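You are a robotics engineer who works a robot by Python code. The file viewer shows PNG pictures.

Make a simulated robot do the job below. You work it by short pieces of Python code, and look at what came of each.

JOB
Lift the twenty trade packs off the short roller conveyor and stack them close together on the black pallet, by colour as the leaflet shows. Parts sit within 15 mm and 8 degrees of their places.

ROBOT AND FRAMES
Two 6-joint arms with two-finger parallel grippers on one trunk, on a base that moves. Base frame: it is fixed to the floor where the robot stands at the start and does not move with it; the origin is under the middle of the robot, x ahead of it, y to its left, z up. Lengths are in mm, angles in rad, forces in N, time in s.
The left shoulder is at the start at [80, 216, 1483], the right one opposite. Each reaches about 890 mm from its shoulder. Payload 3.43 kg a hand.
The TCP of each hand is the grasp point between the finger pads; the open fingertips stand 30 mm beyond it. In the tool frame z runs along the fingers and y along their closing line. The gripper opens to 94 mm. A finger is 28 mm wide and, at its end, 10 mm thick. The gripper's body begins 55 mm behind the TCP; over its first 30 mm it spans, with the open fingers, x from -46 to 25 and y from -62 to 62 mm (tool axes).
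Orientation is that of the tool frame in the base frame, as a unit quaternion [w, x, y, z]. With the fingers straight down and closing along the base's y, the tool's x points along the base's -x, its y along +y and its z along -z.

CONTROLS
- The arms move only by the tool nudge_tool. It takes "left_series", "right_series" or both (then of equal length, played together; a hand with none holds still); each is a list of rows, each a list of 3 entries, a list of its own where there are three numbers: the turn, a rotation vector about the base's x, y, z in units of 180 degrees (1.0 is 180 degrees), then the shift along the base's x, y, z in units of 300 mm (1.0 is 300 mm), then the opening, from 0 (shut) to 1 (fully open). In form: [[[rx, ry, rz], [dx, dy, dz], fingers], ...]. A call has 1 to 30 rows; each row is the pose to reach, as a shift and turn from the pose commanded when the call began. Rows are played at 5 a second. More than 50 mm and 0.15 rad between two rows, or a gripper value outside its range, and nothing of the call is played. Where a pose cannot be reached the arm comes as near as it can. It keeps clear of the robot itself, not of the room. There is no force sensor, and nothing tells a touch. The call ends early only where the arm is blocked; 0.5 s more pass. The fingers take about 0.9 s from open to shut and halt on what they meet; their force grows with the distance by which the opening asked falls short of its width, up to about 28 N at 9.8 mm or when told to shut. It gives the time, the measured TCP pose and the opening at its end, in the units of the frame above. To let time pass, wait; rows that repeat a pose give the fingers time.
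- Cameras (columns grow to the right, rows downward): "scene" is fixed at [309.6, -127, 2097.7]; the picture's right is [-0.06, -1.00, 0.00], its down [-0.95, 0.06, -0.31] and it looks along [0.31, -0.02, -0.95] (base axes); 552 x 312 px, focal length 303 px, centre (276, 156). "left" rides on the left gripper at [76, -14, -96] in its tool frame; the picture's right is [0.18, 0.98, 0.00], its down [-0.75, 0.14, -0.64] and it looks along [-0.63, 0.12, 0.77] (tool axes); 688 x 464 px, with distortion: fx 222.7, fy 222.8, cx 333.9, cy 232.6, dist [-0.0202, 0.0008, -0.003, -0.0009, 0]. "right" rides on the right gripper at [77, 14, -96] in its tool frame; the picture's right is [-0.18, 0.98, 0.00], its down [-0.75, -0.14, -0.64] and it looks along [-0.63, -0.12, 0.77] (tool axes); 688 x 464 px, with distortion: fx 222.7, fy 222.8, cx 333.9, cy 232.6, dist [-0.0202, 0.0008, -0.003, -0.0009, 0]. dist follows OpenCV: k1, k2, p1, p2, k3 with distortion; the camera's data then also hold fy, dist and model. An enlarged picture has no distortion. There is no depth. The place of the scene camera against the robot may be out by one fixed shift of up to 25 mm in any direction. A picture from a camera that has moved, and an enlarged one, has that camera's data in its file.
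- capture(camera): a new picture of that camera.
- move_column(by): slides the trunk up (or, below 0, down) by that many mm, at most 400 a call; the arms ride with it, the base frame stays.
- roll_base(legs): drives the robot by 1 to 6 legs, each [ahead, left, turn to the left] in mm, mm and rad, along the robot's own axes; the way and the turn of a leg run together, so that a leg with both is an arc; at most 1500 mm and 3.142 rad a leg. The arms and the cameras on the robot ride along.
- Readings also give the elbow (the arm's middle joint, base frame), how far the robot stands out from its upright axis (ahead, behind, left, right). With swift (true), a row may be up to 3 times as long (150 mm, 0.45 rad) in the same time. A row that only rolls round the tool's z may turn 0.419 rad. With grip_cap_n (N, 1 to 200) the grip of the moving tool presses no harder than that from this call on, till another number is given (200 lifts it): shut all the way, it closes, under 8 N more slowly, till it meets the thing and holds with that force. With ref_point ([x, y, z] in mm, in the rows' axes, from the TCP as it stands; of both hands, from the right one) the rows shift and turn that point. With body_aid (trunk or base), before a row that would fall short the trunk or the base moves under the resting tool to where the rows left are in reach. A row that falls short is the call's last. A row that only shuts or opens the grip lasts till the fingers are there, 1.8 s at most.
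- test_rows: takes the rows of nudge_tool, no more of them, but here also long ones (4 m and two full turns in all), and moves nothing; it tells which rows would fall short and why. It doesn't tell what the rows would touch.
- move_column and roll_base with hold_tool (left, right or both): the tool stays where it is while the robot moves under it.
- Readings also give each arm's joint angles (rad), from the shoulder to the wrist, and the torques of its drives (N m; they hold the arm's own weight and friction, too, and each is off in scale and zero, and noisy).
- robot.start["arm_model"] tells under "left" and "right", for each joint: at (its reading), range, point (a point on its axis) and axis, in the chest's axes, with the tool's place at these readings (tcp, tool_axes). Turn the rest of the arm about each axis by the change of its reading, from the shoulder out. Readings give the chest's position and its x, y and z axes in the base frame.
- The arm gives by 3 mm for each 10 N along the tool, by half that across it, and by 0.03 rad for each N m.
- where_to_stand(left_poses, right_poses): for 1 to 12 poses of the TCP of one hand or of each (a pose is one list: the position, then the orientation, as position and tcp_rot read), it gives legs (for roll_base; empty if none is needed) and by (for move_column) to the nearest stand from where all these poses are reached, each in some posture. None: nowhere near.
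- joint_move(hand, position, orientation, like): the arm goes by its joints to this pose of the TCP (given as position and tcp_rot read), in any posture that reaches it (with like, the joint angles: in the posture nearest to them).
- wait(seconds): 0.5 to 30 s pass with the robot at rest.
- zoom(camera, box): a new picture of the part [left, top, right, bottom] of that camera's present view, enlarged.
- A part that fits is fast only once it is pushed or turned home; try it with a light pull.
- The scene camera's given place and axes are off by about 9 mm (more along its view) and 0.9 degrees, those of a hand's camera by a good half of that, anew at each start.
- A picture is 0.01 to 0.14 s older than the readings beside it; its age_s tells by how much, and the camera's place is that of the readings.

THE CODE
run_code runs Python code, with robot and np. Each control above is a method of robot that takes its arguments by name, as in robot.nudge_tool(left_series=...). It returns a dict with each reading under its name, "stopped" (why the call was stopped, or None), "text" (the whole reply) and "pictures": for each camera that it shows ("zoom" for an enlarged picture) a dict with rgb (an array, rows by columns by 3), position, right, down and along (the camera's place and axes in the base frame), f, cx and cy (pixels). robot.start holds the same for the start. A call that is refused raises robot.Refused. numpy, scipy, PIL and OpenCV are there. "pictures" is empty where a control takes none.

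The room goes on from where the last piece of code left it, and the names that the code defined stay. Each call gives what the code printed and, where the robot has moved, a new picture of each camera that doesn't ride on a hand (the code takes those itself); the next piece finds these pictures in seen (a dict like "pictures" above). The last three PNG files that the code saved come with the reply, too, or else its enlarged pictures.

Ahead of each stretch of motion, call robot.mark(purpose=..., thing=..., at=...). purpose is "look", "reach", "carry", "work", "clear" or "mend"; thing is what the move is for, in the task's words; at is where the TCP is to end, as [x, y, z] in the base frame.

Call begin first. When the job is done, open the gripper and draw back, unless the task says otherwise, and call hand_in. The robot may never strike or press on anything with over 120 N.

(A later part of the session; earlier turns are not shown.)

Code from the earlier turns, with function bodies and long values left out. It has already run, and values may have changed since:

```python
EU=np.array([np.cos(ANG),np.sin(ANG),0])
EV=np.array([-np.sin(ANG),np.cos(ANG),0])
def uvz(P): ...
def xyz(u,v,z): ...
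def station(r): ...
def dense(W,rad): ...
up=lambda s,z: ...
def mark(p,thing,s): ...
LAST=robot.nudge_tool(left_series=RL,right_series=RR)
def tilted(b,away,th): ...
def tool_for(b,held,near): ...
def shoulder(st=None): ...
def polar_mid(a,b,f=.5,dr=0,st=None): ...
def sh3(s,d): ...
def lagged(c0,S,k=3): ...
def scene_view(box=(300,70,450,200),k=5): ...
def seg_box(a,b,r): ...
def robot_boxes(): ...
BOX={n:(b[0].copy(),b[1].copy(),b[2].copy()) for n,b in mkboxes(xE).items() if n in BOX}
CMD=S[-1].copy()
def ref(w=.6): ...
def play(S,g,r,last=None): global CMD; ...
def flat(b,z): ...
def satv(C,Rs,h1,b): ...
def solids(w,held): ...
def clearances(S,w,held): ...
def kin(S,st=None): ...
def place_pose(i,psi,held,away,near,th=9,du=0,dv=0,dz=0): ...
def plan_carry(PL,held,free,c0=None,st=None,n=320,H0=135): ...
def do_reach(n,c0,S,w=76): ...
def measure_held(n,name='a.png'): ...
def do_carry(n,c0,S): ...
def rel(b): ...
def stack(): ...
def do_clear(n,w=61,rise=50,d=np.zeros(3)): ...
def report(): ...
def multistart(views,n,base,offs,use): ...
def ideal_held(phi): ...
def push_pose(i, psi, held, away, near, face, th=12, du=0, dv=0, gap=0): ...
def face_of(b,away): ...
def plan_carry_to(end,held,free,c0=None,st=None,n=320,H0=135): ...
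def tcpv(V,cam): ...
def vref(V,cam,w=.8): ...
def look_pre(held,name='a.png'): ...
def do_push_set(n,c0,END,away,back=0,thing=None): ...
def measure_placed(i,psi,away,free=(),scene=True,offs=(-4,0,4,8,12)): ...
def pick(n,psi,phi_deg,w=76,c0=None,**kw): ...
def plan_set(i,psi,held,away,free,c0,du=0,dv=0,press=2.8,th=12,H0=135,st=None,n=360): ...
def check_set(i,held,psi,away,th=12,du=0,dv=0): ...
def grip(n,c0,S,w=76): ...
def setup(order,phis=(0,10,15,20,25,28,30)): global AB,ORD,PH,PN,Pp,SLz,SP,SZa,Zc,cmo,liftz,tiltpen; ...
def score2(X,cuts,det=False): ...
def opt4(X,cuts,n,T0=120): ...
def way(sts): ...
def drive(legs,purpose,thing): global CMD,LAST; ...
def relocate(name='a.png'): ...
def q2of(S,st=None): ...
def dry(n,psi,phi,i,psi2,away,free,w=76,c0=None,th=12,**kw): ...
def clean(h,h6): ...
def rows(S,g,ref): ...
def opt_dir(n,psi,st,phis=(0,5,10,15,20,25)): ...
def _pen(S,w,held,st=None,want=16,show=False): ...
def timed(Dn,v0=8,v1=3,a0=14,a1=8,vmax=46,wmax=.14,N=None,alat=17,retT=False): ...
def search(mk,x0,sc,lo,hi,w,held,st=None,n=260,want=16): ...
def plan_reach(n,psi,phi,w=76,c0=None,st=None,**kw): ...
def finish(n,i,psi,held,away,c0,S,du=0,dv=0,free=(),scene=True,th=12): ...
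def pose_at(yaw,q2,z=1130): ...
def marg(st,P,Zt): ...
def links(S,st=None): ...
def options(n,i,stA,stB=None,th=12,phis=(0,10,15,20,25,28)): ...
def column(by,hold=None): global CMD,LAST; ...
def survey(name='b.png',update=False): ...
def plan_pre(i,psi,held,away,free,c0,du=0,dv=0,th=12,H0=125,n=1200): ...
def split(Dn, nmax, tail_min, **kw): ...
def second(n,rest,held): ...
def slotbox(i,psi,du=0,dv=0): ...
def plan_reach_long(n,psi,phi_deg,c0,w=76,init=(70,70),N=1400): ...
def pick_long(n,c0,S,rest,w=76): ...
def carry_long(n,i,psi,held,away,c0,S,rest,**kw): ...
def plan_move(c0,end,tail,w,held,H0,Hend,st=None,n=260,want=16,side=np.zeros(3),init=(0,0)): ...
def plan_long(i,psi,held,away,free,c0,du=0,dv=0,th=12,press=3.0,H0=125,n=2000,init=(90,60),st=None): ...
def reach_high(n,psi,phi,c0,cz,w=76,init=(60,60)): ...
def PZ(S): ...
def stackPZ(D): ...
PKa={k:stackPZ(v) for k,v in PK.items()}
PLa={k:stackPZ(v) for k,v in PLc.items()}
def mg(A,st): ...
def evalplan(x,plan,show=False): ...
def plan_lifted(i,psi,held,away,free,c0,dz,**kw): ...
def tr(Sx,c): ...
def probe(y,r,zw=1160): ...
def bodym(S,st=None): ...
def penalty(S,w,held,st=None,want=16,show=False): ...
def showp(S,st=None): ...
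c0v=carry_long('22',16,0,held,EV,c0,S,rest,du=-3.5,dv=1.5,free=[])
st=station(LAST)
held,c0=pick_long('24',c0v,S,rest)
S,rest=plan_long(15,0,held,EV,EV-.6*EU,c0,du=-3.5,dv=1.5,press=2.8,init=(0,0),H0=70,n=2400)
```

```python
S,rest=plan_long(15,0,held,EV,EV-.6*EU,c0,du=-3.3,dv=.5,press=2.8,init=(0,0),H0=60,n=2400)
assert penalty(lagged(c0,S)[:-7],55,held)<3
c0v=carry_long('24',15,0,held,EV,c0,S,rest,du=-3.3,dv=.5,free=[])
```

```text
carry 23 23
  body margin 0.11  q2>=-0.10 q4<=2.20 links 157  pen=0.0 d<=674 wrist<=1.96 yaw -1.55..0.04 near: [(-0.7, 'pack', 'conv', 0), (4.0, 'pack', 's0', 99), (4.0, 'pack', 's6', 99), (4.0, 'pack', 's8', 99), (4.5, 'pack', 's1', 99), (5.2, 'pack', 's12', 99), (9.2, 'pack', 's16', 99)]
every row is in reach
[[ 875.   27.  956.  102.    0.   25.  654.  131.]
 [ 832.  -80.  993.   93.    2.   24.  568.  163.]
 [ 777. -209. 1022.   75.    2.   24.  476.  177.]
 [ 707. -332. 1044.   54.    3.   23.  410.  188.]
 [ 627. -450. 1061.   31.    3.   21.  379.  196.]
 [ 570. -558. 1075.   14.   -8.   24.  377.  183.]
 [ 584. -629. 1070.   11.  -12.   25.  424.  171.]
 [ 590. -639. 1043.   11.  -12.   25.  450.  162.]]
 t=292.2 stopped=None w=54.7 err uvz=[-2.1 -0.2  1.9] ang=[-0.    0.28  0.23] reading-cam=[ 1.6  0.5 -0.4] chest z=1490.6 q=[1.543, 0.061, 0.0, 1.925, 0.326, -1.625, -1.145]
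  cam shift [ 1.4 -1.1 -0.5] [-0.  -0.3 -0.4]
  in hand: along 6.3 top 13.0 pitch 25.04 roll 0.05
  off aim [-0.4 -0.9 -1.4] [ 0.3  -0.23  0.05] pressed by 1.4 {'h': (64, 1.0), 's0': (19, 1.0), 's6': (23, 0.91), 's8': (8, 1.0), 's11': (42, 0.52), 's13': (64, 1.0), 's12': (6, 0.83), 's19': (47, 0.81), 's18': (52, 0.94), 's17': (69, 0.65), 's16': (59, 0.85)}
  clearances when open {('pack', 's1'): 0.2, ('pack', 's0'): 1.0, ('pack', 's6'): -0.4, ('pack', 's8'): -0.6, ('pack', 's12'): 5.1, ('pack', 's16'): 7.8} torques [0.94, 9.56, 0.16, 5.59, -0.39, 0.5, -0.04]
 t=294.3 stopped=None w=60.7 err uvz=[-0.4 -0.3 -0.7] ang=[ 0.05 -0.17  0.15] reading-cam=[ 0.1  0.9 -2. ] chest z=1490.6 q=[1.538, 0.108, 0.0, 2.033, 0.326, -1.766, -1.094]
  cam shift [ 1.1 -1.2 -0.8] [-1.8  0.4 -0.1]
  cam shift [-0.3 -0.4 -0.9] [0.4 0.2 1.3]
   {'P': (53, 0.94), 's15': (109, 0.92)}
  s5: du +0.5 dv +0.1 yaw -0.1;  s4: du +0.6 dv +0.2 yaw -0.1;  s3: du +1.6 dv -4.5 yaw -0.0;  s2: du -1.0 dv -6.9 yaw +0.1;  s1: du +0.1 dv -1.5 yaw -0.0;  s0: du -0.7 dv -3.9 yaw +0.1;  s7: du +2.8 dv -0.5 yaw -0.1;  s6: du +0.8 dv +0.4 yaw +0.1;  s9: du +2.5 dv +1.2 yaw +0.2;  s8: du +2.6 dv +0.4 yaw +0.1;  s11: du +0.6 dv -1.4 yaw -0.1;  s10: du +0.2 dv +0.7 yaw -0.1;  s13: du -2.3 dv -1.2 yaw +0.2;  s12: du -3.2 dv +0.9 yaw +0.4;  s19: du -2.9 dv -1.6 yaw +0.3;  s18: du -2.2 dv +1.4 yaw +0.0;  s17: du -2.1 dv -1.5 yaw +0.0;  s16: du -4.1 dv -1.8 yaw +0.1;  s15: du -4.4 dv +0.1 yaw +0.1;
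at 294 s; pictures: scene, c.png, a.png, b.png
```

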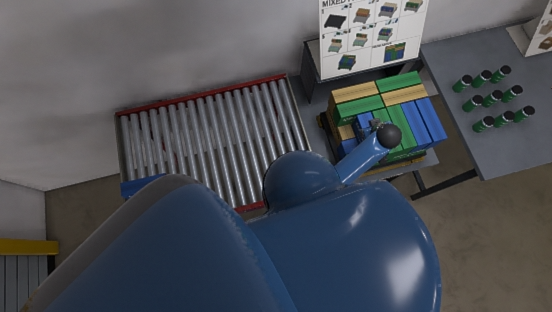

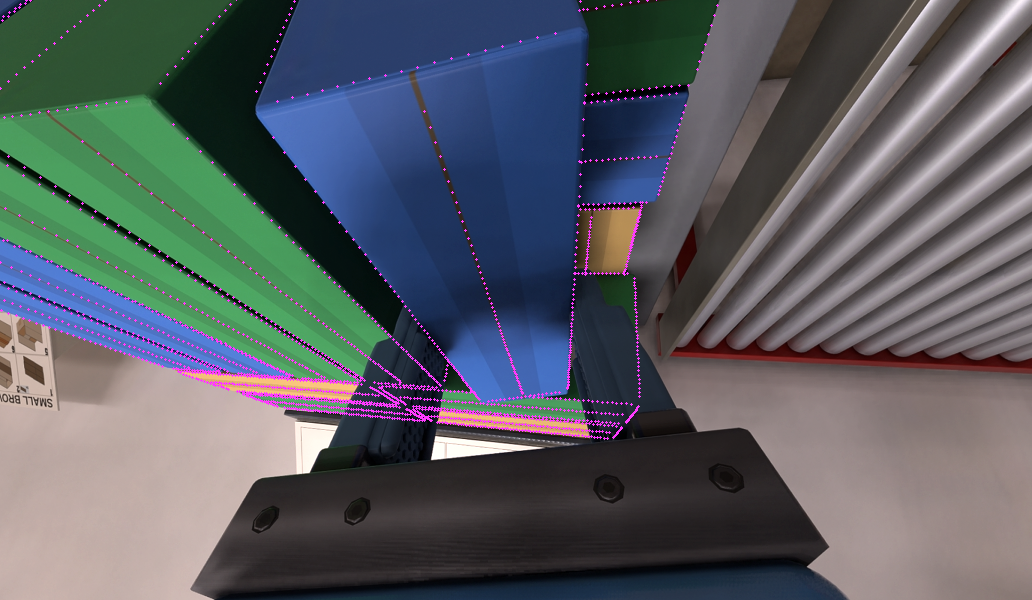

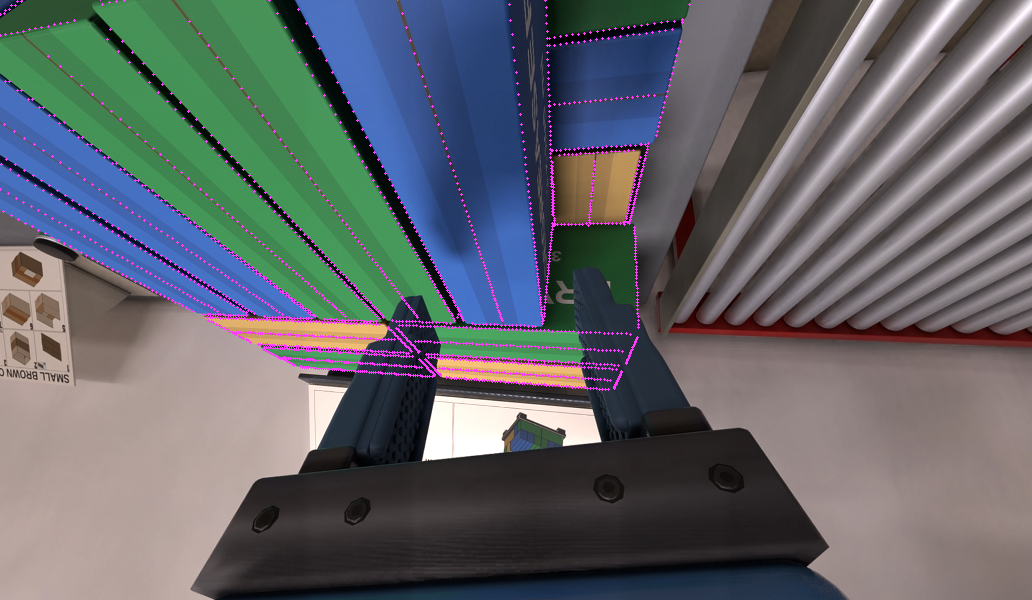

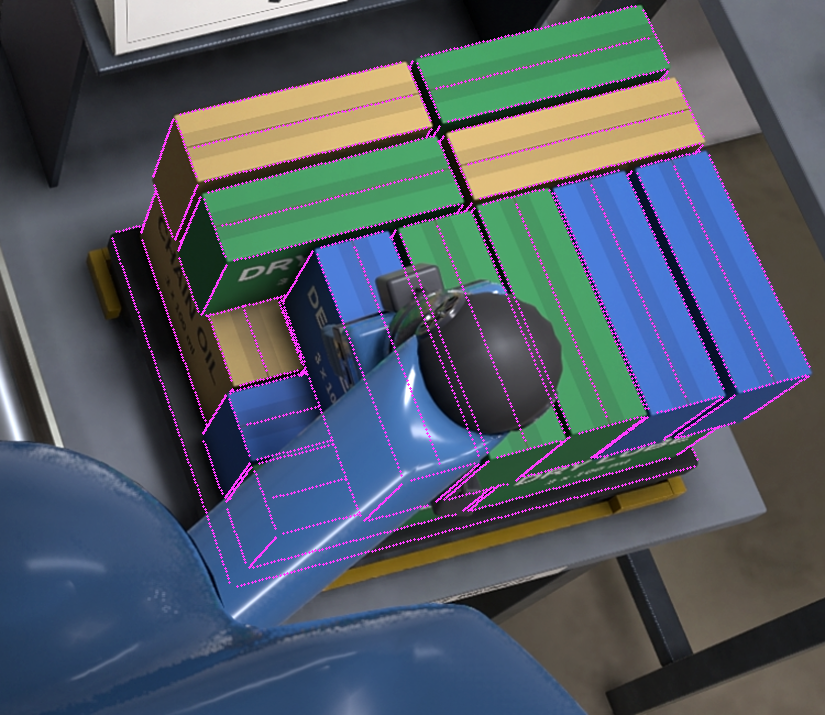

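```python
S,rest=plan_reach_long('12',np.pi/2,20,c0v,init=(70,60),N=2000); showp(S); print(rest is None)
print('left hand at',uvz(np.array(LAST['left_position'])).round(), 'left elbow', uvz(np.array(LAST['left_elbow'])).round())
```

```text
reach 12 24 24
  body margin 0.12  q2>=-0.10 q4<=2.18 links 150  pen=0.0 d<=643 wrist<=1.96 yaw -1.54..0.61 near: [(9.6, 'finA', '12', 99), (9.6, 'finB', '12', 99), (9.6, 'tipA', '12', 96), (9.8, 'tipB', '12', 99)]
every row is in reach
[[ 605. -597. 1090.   19.  -10.   24.  409.  183.   27.]
 [ 633. -509. 1077.   35.   -7.   23.  390.  191.   19.]
 [ 660. -417. 1066.   50.   -3.   22.  382.  195.   13.]
 [ 681. -324. 1057.   65.   -1.   21.  383.  196.   13.]
 [ 692. -229. 1052.   78.   -0.   20.  390.  193.   25.]
 [ 692. -133. 1043.   86.   -0.   20.  407.  186.   52.]
 [ 687.  -39. 1028.   91.   -0.   20.  441.  176.   60.]
 [ 679.   55. 1009.   94.   -0.   20.  490.  164.   71.]
 [ 670.  148.  990.   97.   -0.   20.  551.  150.   87.]
 [ 663.  221.  974.   99.   -0.   20.  605.  135.  103.]
 [ 661.  242.  953.   99.    0.   20.  630.  124.  110.]
 [ 661.  242.  931.   99.    0.   20.  643.  116.  111.]]
True
left hand at [ 212.  613. 1031.] left elbow [ 211.  302. 1164.]
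at 294 s; pictures: scene
```

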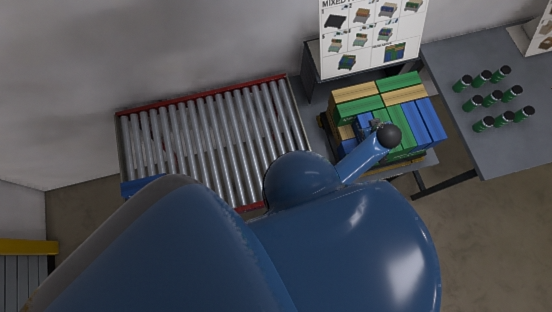

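```python
held,c0=pick_long('12',c0v,S,rest)
B=survey()
S,rest=plan_long(14,0,held,EV,EV-.6*EU,c0,du=-3.2,dv=-1.3,press=3.0,init=(70,50),H0=70,n=2600); print(rest is None)
```

```text
t=301.0 stopped=None w=54.6 err uvz=[0.2 2.9 0.1] ang=[-0.05  0.16  0.06] reading-cam=[-1.4 -0.7 -1.9] chest z=1490.6 q=[-0.613, 0.541, 0.0, 0.906, 0.206, -1.159, -0.623]
  cam shift [-0.  -0.   1.4] [0.1 0.1 0.2]
  3dof: lateral 0.0 along 3.8 top below tcp 11.2 pitch 20.06 yaw 0.08 roll 0.15
  6dof: lateral 0.1 along 3.7 top below tcp 11.1 pitch 19.85 yaw 0.11 roll -0.02
  moved [0.  0.7 0. ] (52, 0.96) (57, 0.98)
  seen - aim [0.2 2.3 1.3]
  cam shift [-0.1  0.1 -0. ] [ 0.3  0.3 -0.1]
  s5: +0.5 +0.1 -0.1 None;  s4: +0.6 +0.2 -0.1 None;  s3: +1.6 -4.5 -0.0 None;  s2: -1.0 -6.9 +0.1 None;  s1: +0.1 -1.5 -0.0 None;  s0: -0.6 -3.5 +0.1 (69, 0.99);  s7: +2.8 -0.5 -0.1 None;  s6: +0.4 +0.7 -0.2 (71, 0.99);  s9: +2.1 +2.4 +0.2 (43, 0.98);  s8: +2.5 +0.9 +0.1 (103, 1.0);  s11: +0.5 -1.4 +0.1 (96, 1.0);  s10: +0.7 +0.8 -0.3 (127, 0.96);  s13: -2.2 -1.1 +0.2 (95, 0.97);  s12: -2.8 +1.0 +0.2 (137, 1.0);  s19: -3.5 -1.4 +0.3 (128, 0.99);  s18: -3.2 +1.7 -0.0 (127, 0.99);  s17: -2.0 -1.0 +0.0 (115, 0.99);  s16: -4.5 -1.2 +0.0 (113, 0.96);  s15: -4.5 +0.6 +0.1 (166, 0.95);(106, 0.99)
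 carry 27 27
  body margin 0.11  q2>=-0.10 q4<=2.40 links 175  pen=0.8 d<=643 wrist<=1.96 yaw -1.41..0.61 near: [(-0.4, 'pack', 'conv', 0), (3.8, 'pack', 's6', 100), (3.8, 'pack', 's8', 100), (4.4, 'pack', 's0', 100), (4.8, 'pack', 's12', 100), (5.4, 'pack', 's15', 100)]
every row is in reach
[[ 664.  234.  958.   98.   -0.   20.  622.  127.]
 [ 679.  131.  996.   96.   -1.   17.  544.  156.]
 [ 692.   -8. 1025.   91.   -1.   15.  463.  179.]
 [ 703. -149. 1045.   78.   -2.   13.  407.  189.]
 [ 703. -291. 1062.   60.   -3.   13.  381.  194.]
 [ 659. -422. 1089.   37.   -7.   16.  352.  196.]
 [ 583. -510. 1120.   16.  -11.   19.  318.  196.]
 [ 581. -561. 1086.   11.  -12.   20.  366.  181.]
 [ 593. -580. 1046.   11.  -12.   20.  408.  167.]]
True
at 301 s; pictures: scene, c.png, b.png
```

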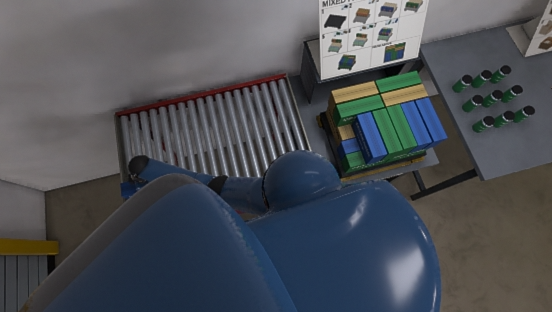

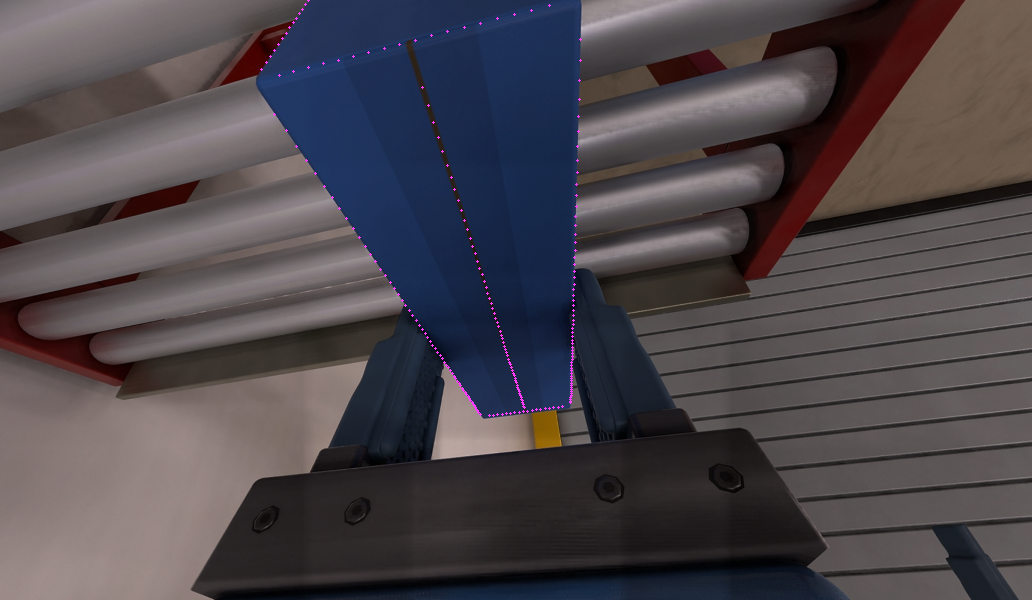

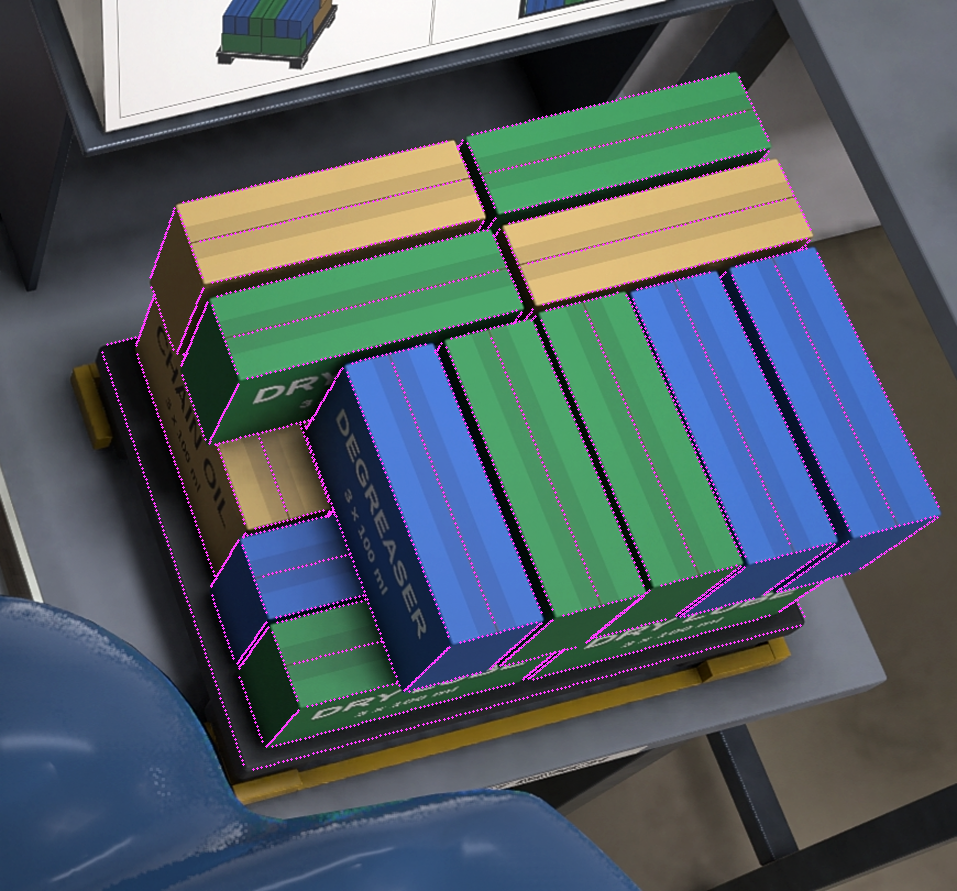

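```python
do_carry('12',c0,S); pr,off=check_set(14,held,0,EV,du=-3.2,dv=-1.3)
```

```text
t=306.9 stopped=None w=54.6 err uvz=[-1.  -1.2  3.2] ang=[-0.22  0.29  0.  ] reading-cam=[-0.7  1.8 -2.6] chest z=1490.0 q=[1.414, -0.054, 0.0, 2.073, 0.202, -1.669, -1.025]
  cam shift [ 0.8 -0.3 -1.6] [-1.   0.2 -1.1]
  in hand: along 3.5 top 11.0 pitch 19.55 roll 0.11
  off aim [-0.3 -1.2 -1.5] [ 0.35  0.03 -0.26] pressed by 1.6 {'h': (62, 0.9), 's11': (56, 0.61), 's13': (86, 0.98), 's12': (8, 1.0), 's19': (40, 0.95), 's18': (35, 1.0), 's17': (64, 0.8), 's16': (66, 0.94), 's15': (61, 1.0)}
  clearances when open {('tipB', 's15'): 7.2, ('pack', 's0'): -0.1, ('pack', 's6'): -0.3, ('pack', 's8'): -0.3, ('pack', 's12'): 4.6, ('pack', 's15'): 3.3} torques [0.22, 7.57, 0.21, 6.32, -0.09, 0.53, 0.06]
at 307 s; pictures: scene, c.png
```

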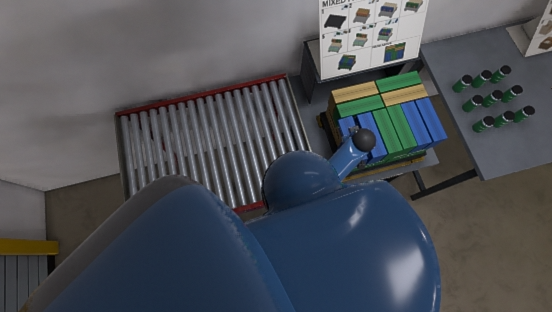

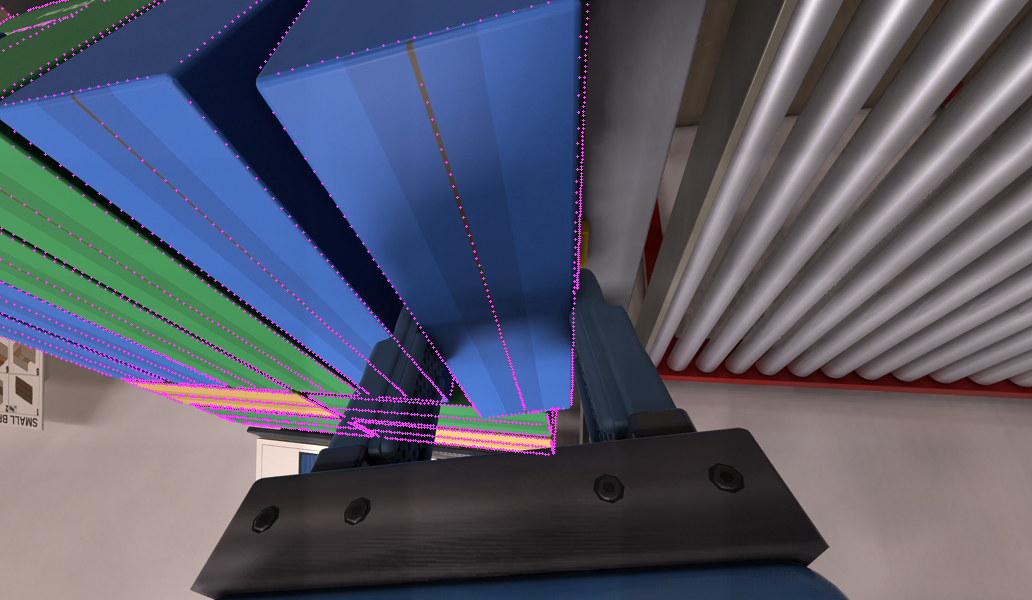

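```python
c0=CMD.copy(); E_=np.r_[xyz(690,-400,1125),c0[3]+np.radians(25),0,np.radians(24)]
S=np.r_[c0[None],timed(dense([c0,up(c0,26),up(c0,75),E_],[10,30]),v0=4,a0=5,v1=8,a1=12)]
BOX['s14']=slotbox(14,0,-3.5,-2.5)
penalty(S,60.5,None,show=True); print(np.c_[[uvz(s[:3]) for s in S],np.degrees(S[:,3:]),kin(S)[2]*100].round(0))
print(robot.test_rows(right_series=rows(S,60.5,c0))['text'])
```

```text
  body margin 0.16  q2>=-0.05 q4<=2.30 links 151  pen=0.0 d<=413 wrist<=2.04 yaw -1.41..-0.96 near: [(-14.5, 'tipB', 's14', 0), (8.6, 'tipB', 's15', 0), (9.9, 'finB', 's14', 0)]
[[ 593. -580. 1042.   11.  -12.   20.  166.]
 [ 593. -580. 1048.   11.  -12.   20.  168.]
 [ 593. -580. 1058.   11.  -12.   20.  171.]
 [ 593. -580. 1073.   11.  -12.   20.  176.]
 [ 593. -580. 1092.   11.  -12.   20.  182.]
 [ 597. -573. 1110.   12.  -11.   20.  189.]
 [ 607. -555. 1118.   14.  -10.   21.  193.]
 [ 622. -528. 1119.   18.   -8.   21.  196.]
 [ 638. -496. 1121.   22.   -6.   22.  199.]
 [ 657. -462. 1122.   27.   -4.   23.  201.]
 [ 673. -432. 1124.   31.   -2.   23.  203.]
 [ 684. -411. 1124.   34.   -1.   24.  204.]
 [ 690. -400. 1125.   36.    0.   24.  204.]]
right hand would fall short: row 12, 13 (row 12: joint 5 at its end (1 is at the shoulder); short by 11.0 mm and 0.035 rad; no clear posture reaches the last pose from here; it does with the base -71.0 mm ahead and 71.0 to the left; it does with the tool turned by [-0.192, -0.14, -0.105] rad about the base axes; with body_aid the robot looks for a place from which the rows are in reach)
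at 307 s; pictures: scene
```

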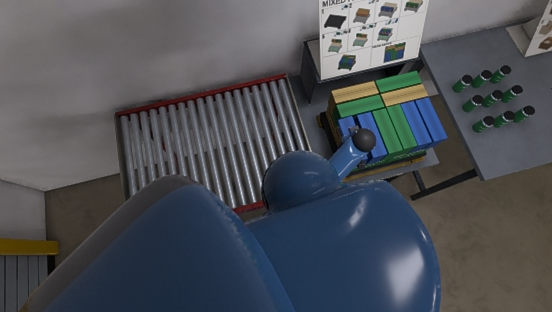

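```python
E_=np.r_[xyz(690,-390,1115),c0[3]+np.radians(20),np.radians(-12),np.radians(28)]
S=np.r_[c0[None],timed(dense([c0,up(c0,26),up(c0,72),E_],[10,26]),v0=4,a0=5,v1=8,a1=12)]
g=np.where(np.arange(len(S))<6,60.5,94.)
penalty(S,60.5,None,show=True); r=robot.test_rows(right_series=rows(S,g,c0))['text']; print(r, S[:7,2].round())
assert r.startswith('every row is in reach')
mark('clear','blue trade pack on the pallet',E_); play(S,g,c0)
B=survey()
Z=robot.zoom(camera='scene',box=[305,50,465,200])['pictures']['zoom']['rgb']
from PIL import Image
Image.fromarray(np.uint8(Z)).resize((1000,int(1000*Z.shape[0]/Z.shape[1]))).save('z.png')
```

```text
body margin 0.07  q2>=-0.15 q4<=2.38 links 151  pen=0.0 d<=413 wrist<=1.88 yaw -1.41..-0.87 near: [(-14.5, 'tipB', 's14', 0), (8.6, 'tipB', 's15', 0), (9.9, 'finB', 's14', 0)]
every row is in reach [1042. 1048. 1059. 1074. 1094. 1110. 1114.]
 t=310.9 stopped=None w=93.7 err uvz=[-1.2 -1.7 -0.8] ang=[-0.02  0.27 -0.21] reading-cam=[-0.2  1.3 -1. ] chest z=1490.6 q=[0.873, -0.154, 0.0, 2.379, 0.241, -1.747, -0.806]
  cam shift [-0.1  0.1 -0. ] [ 0.3  0.4 -0.1]
  s5: +0.5 +0.1 -0.1 None;  s4: +0.6 +0.2 -0.1 None;  s3: +1.6 -4.5 -0.0 None;  s2: -1.0 -6.9 +0.1 None;  s1: +0.1 -1.5 -0.0 None;  s0: +0.1 -3.2 +0.1 (9, 1.0);  s7: +2.8 -0.5 -0.1 None;  s6: -0.4 +0.7 -0.8 (45, 1.0);  s9: +2.1 +2.5 +0.2 (43, 0.98);  s8: +2.4 +0.9 +0.1 (78, 1.0);  s11: +0.4 -1.2 +0.1 (96, 1.0);  s10: +0.7 +0.7 -0.3 (120, 0.98);  s13: -2.3 -0.9 +0.2 (95, 0.97);  s12: -2.8 +1.0 +0.3 (113, 0.98);  s19: -3.5 -1.2 +0.3 (128, 0.99);  s18: -3.2 +1.9 -0.0 (127, 0.99);  s17: -2.0 -0.8 +0.0 (115, 0.99);  s16: -4.6 -0.9 +0.0 (113, 0.96);  s15: -4.6 +0.7 +0.1 (127, 1.0);  s14: -4.2 -2.8 +0.1 (165, 0.99);(80, 0.99)
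at 311 s; pictures: scene, b.png, z.png
```

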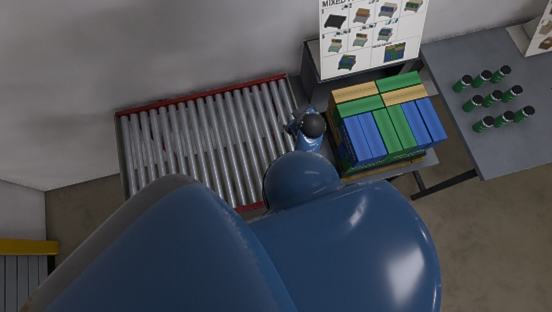

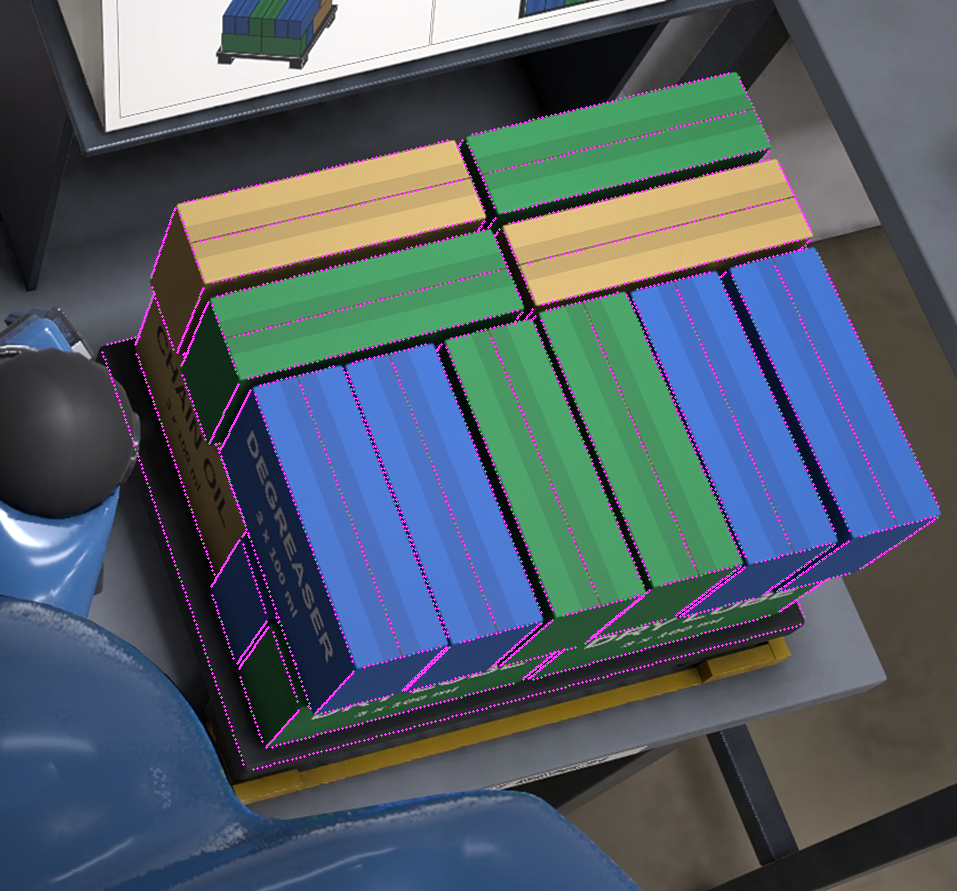

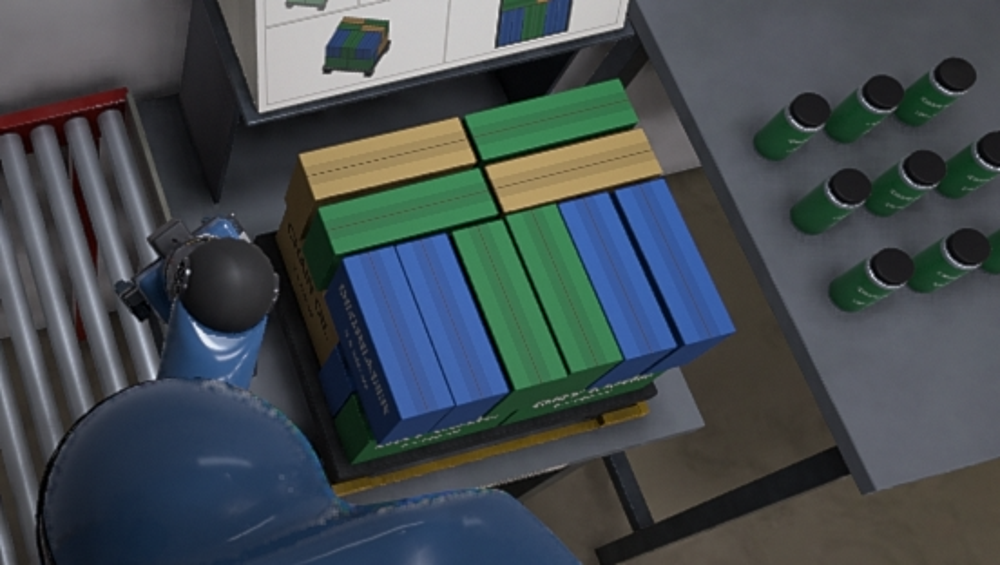

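```python
Z=robot.zoom(camera='scene',box=[310,0,440,85])['pictures']['zoom']['rgb']
Image.fromarray(np.uint8(Z)).resize((1200,int(1200*Z.shape[0]/Z.shape[1])),Image.LANCZOS).save('z.png')
Image.fromarray(np.uint8(robot.capture(camera='right')['pictures']['right']['rgb'])).save('r.png')
Image.fromarray(np.uint8(robot.capture(camera='left')['pictures']['left']['rgb'])).save('l.png')
print(LAST['left_gripper_width'],LAST['right_gripper_width'],sorted(BOX))
```

```text
94.1 93.7 ['P', 's0', 's1', 's10', 's11', 's12', 's13', 's14', 's15', 's16', 's17', 's18', 's19', 's2', 's3', 's4', 's5', 's6', 's7', 's8', 's9']
at 311 s; pictures: z.png, r.png, l.png
```

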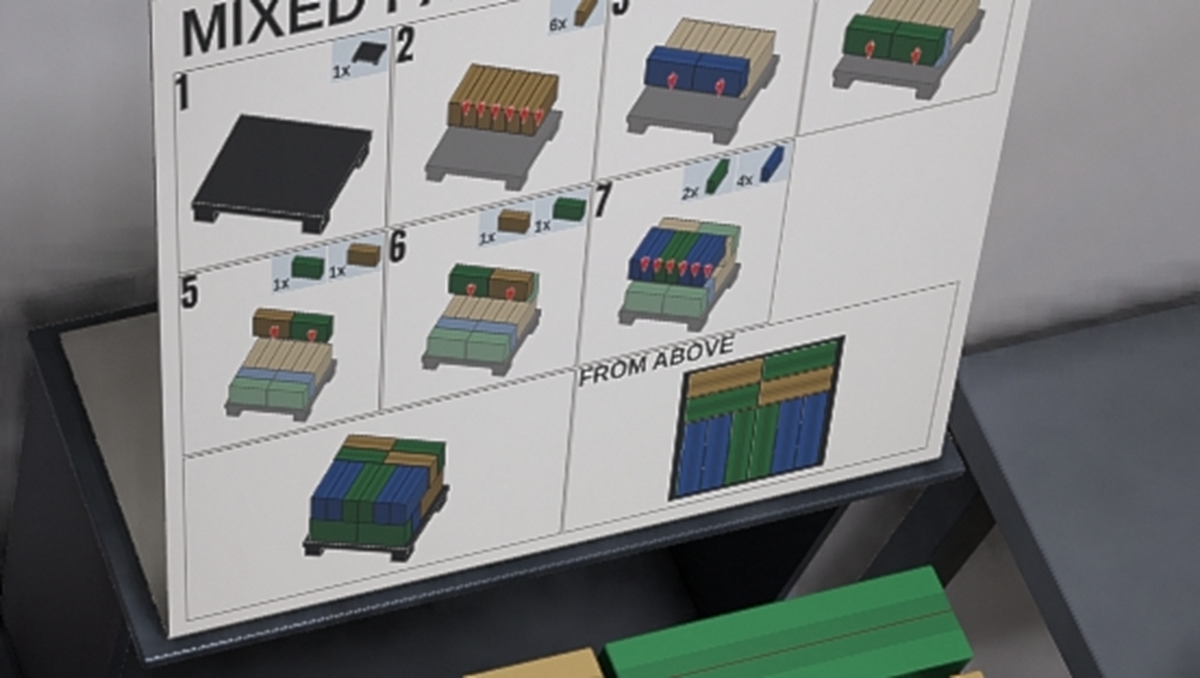

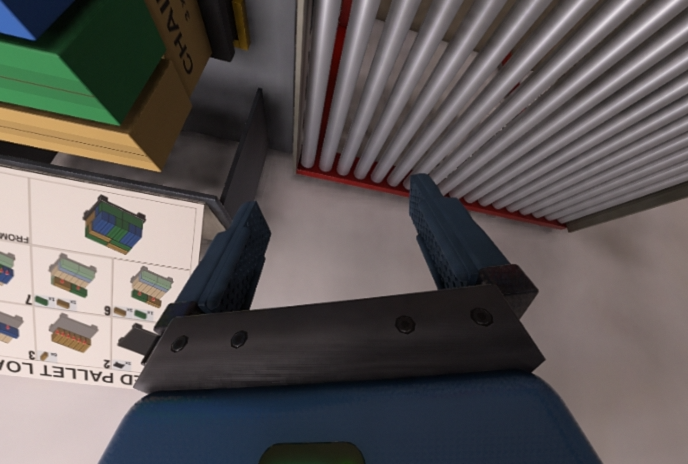

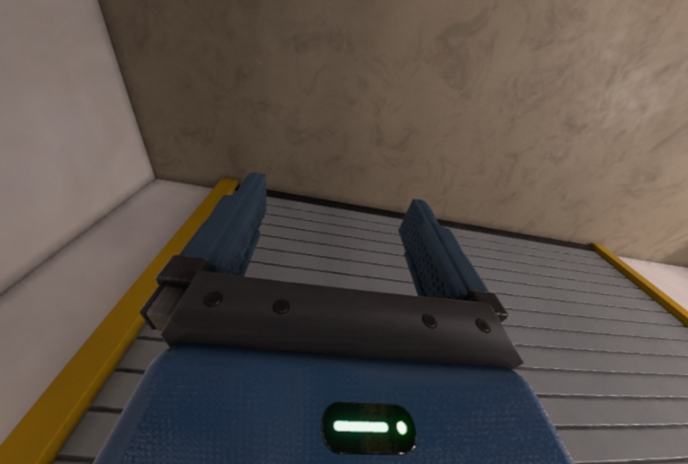

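Request:
hand_in()

```text
Handed in.
```

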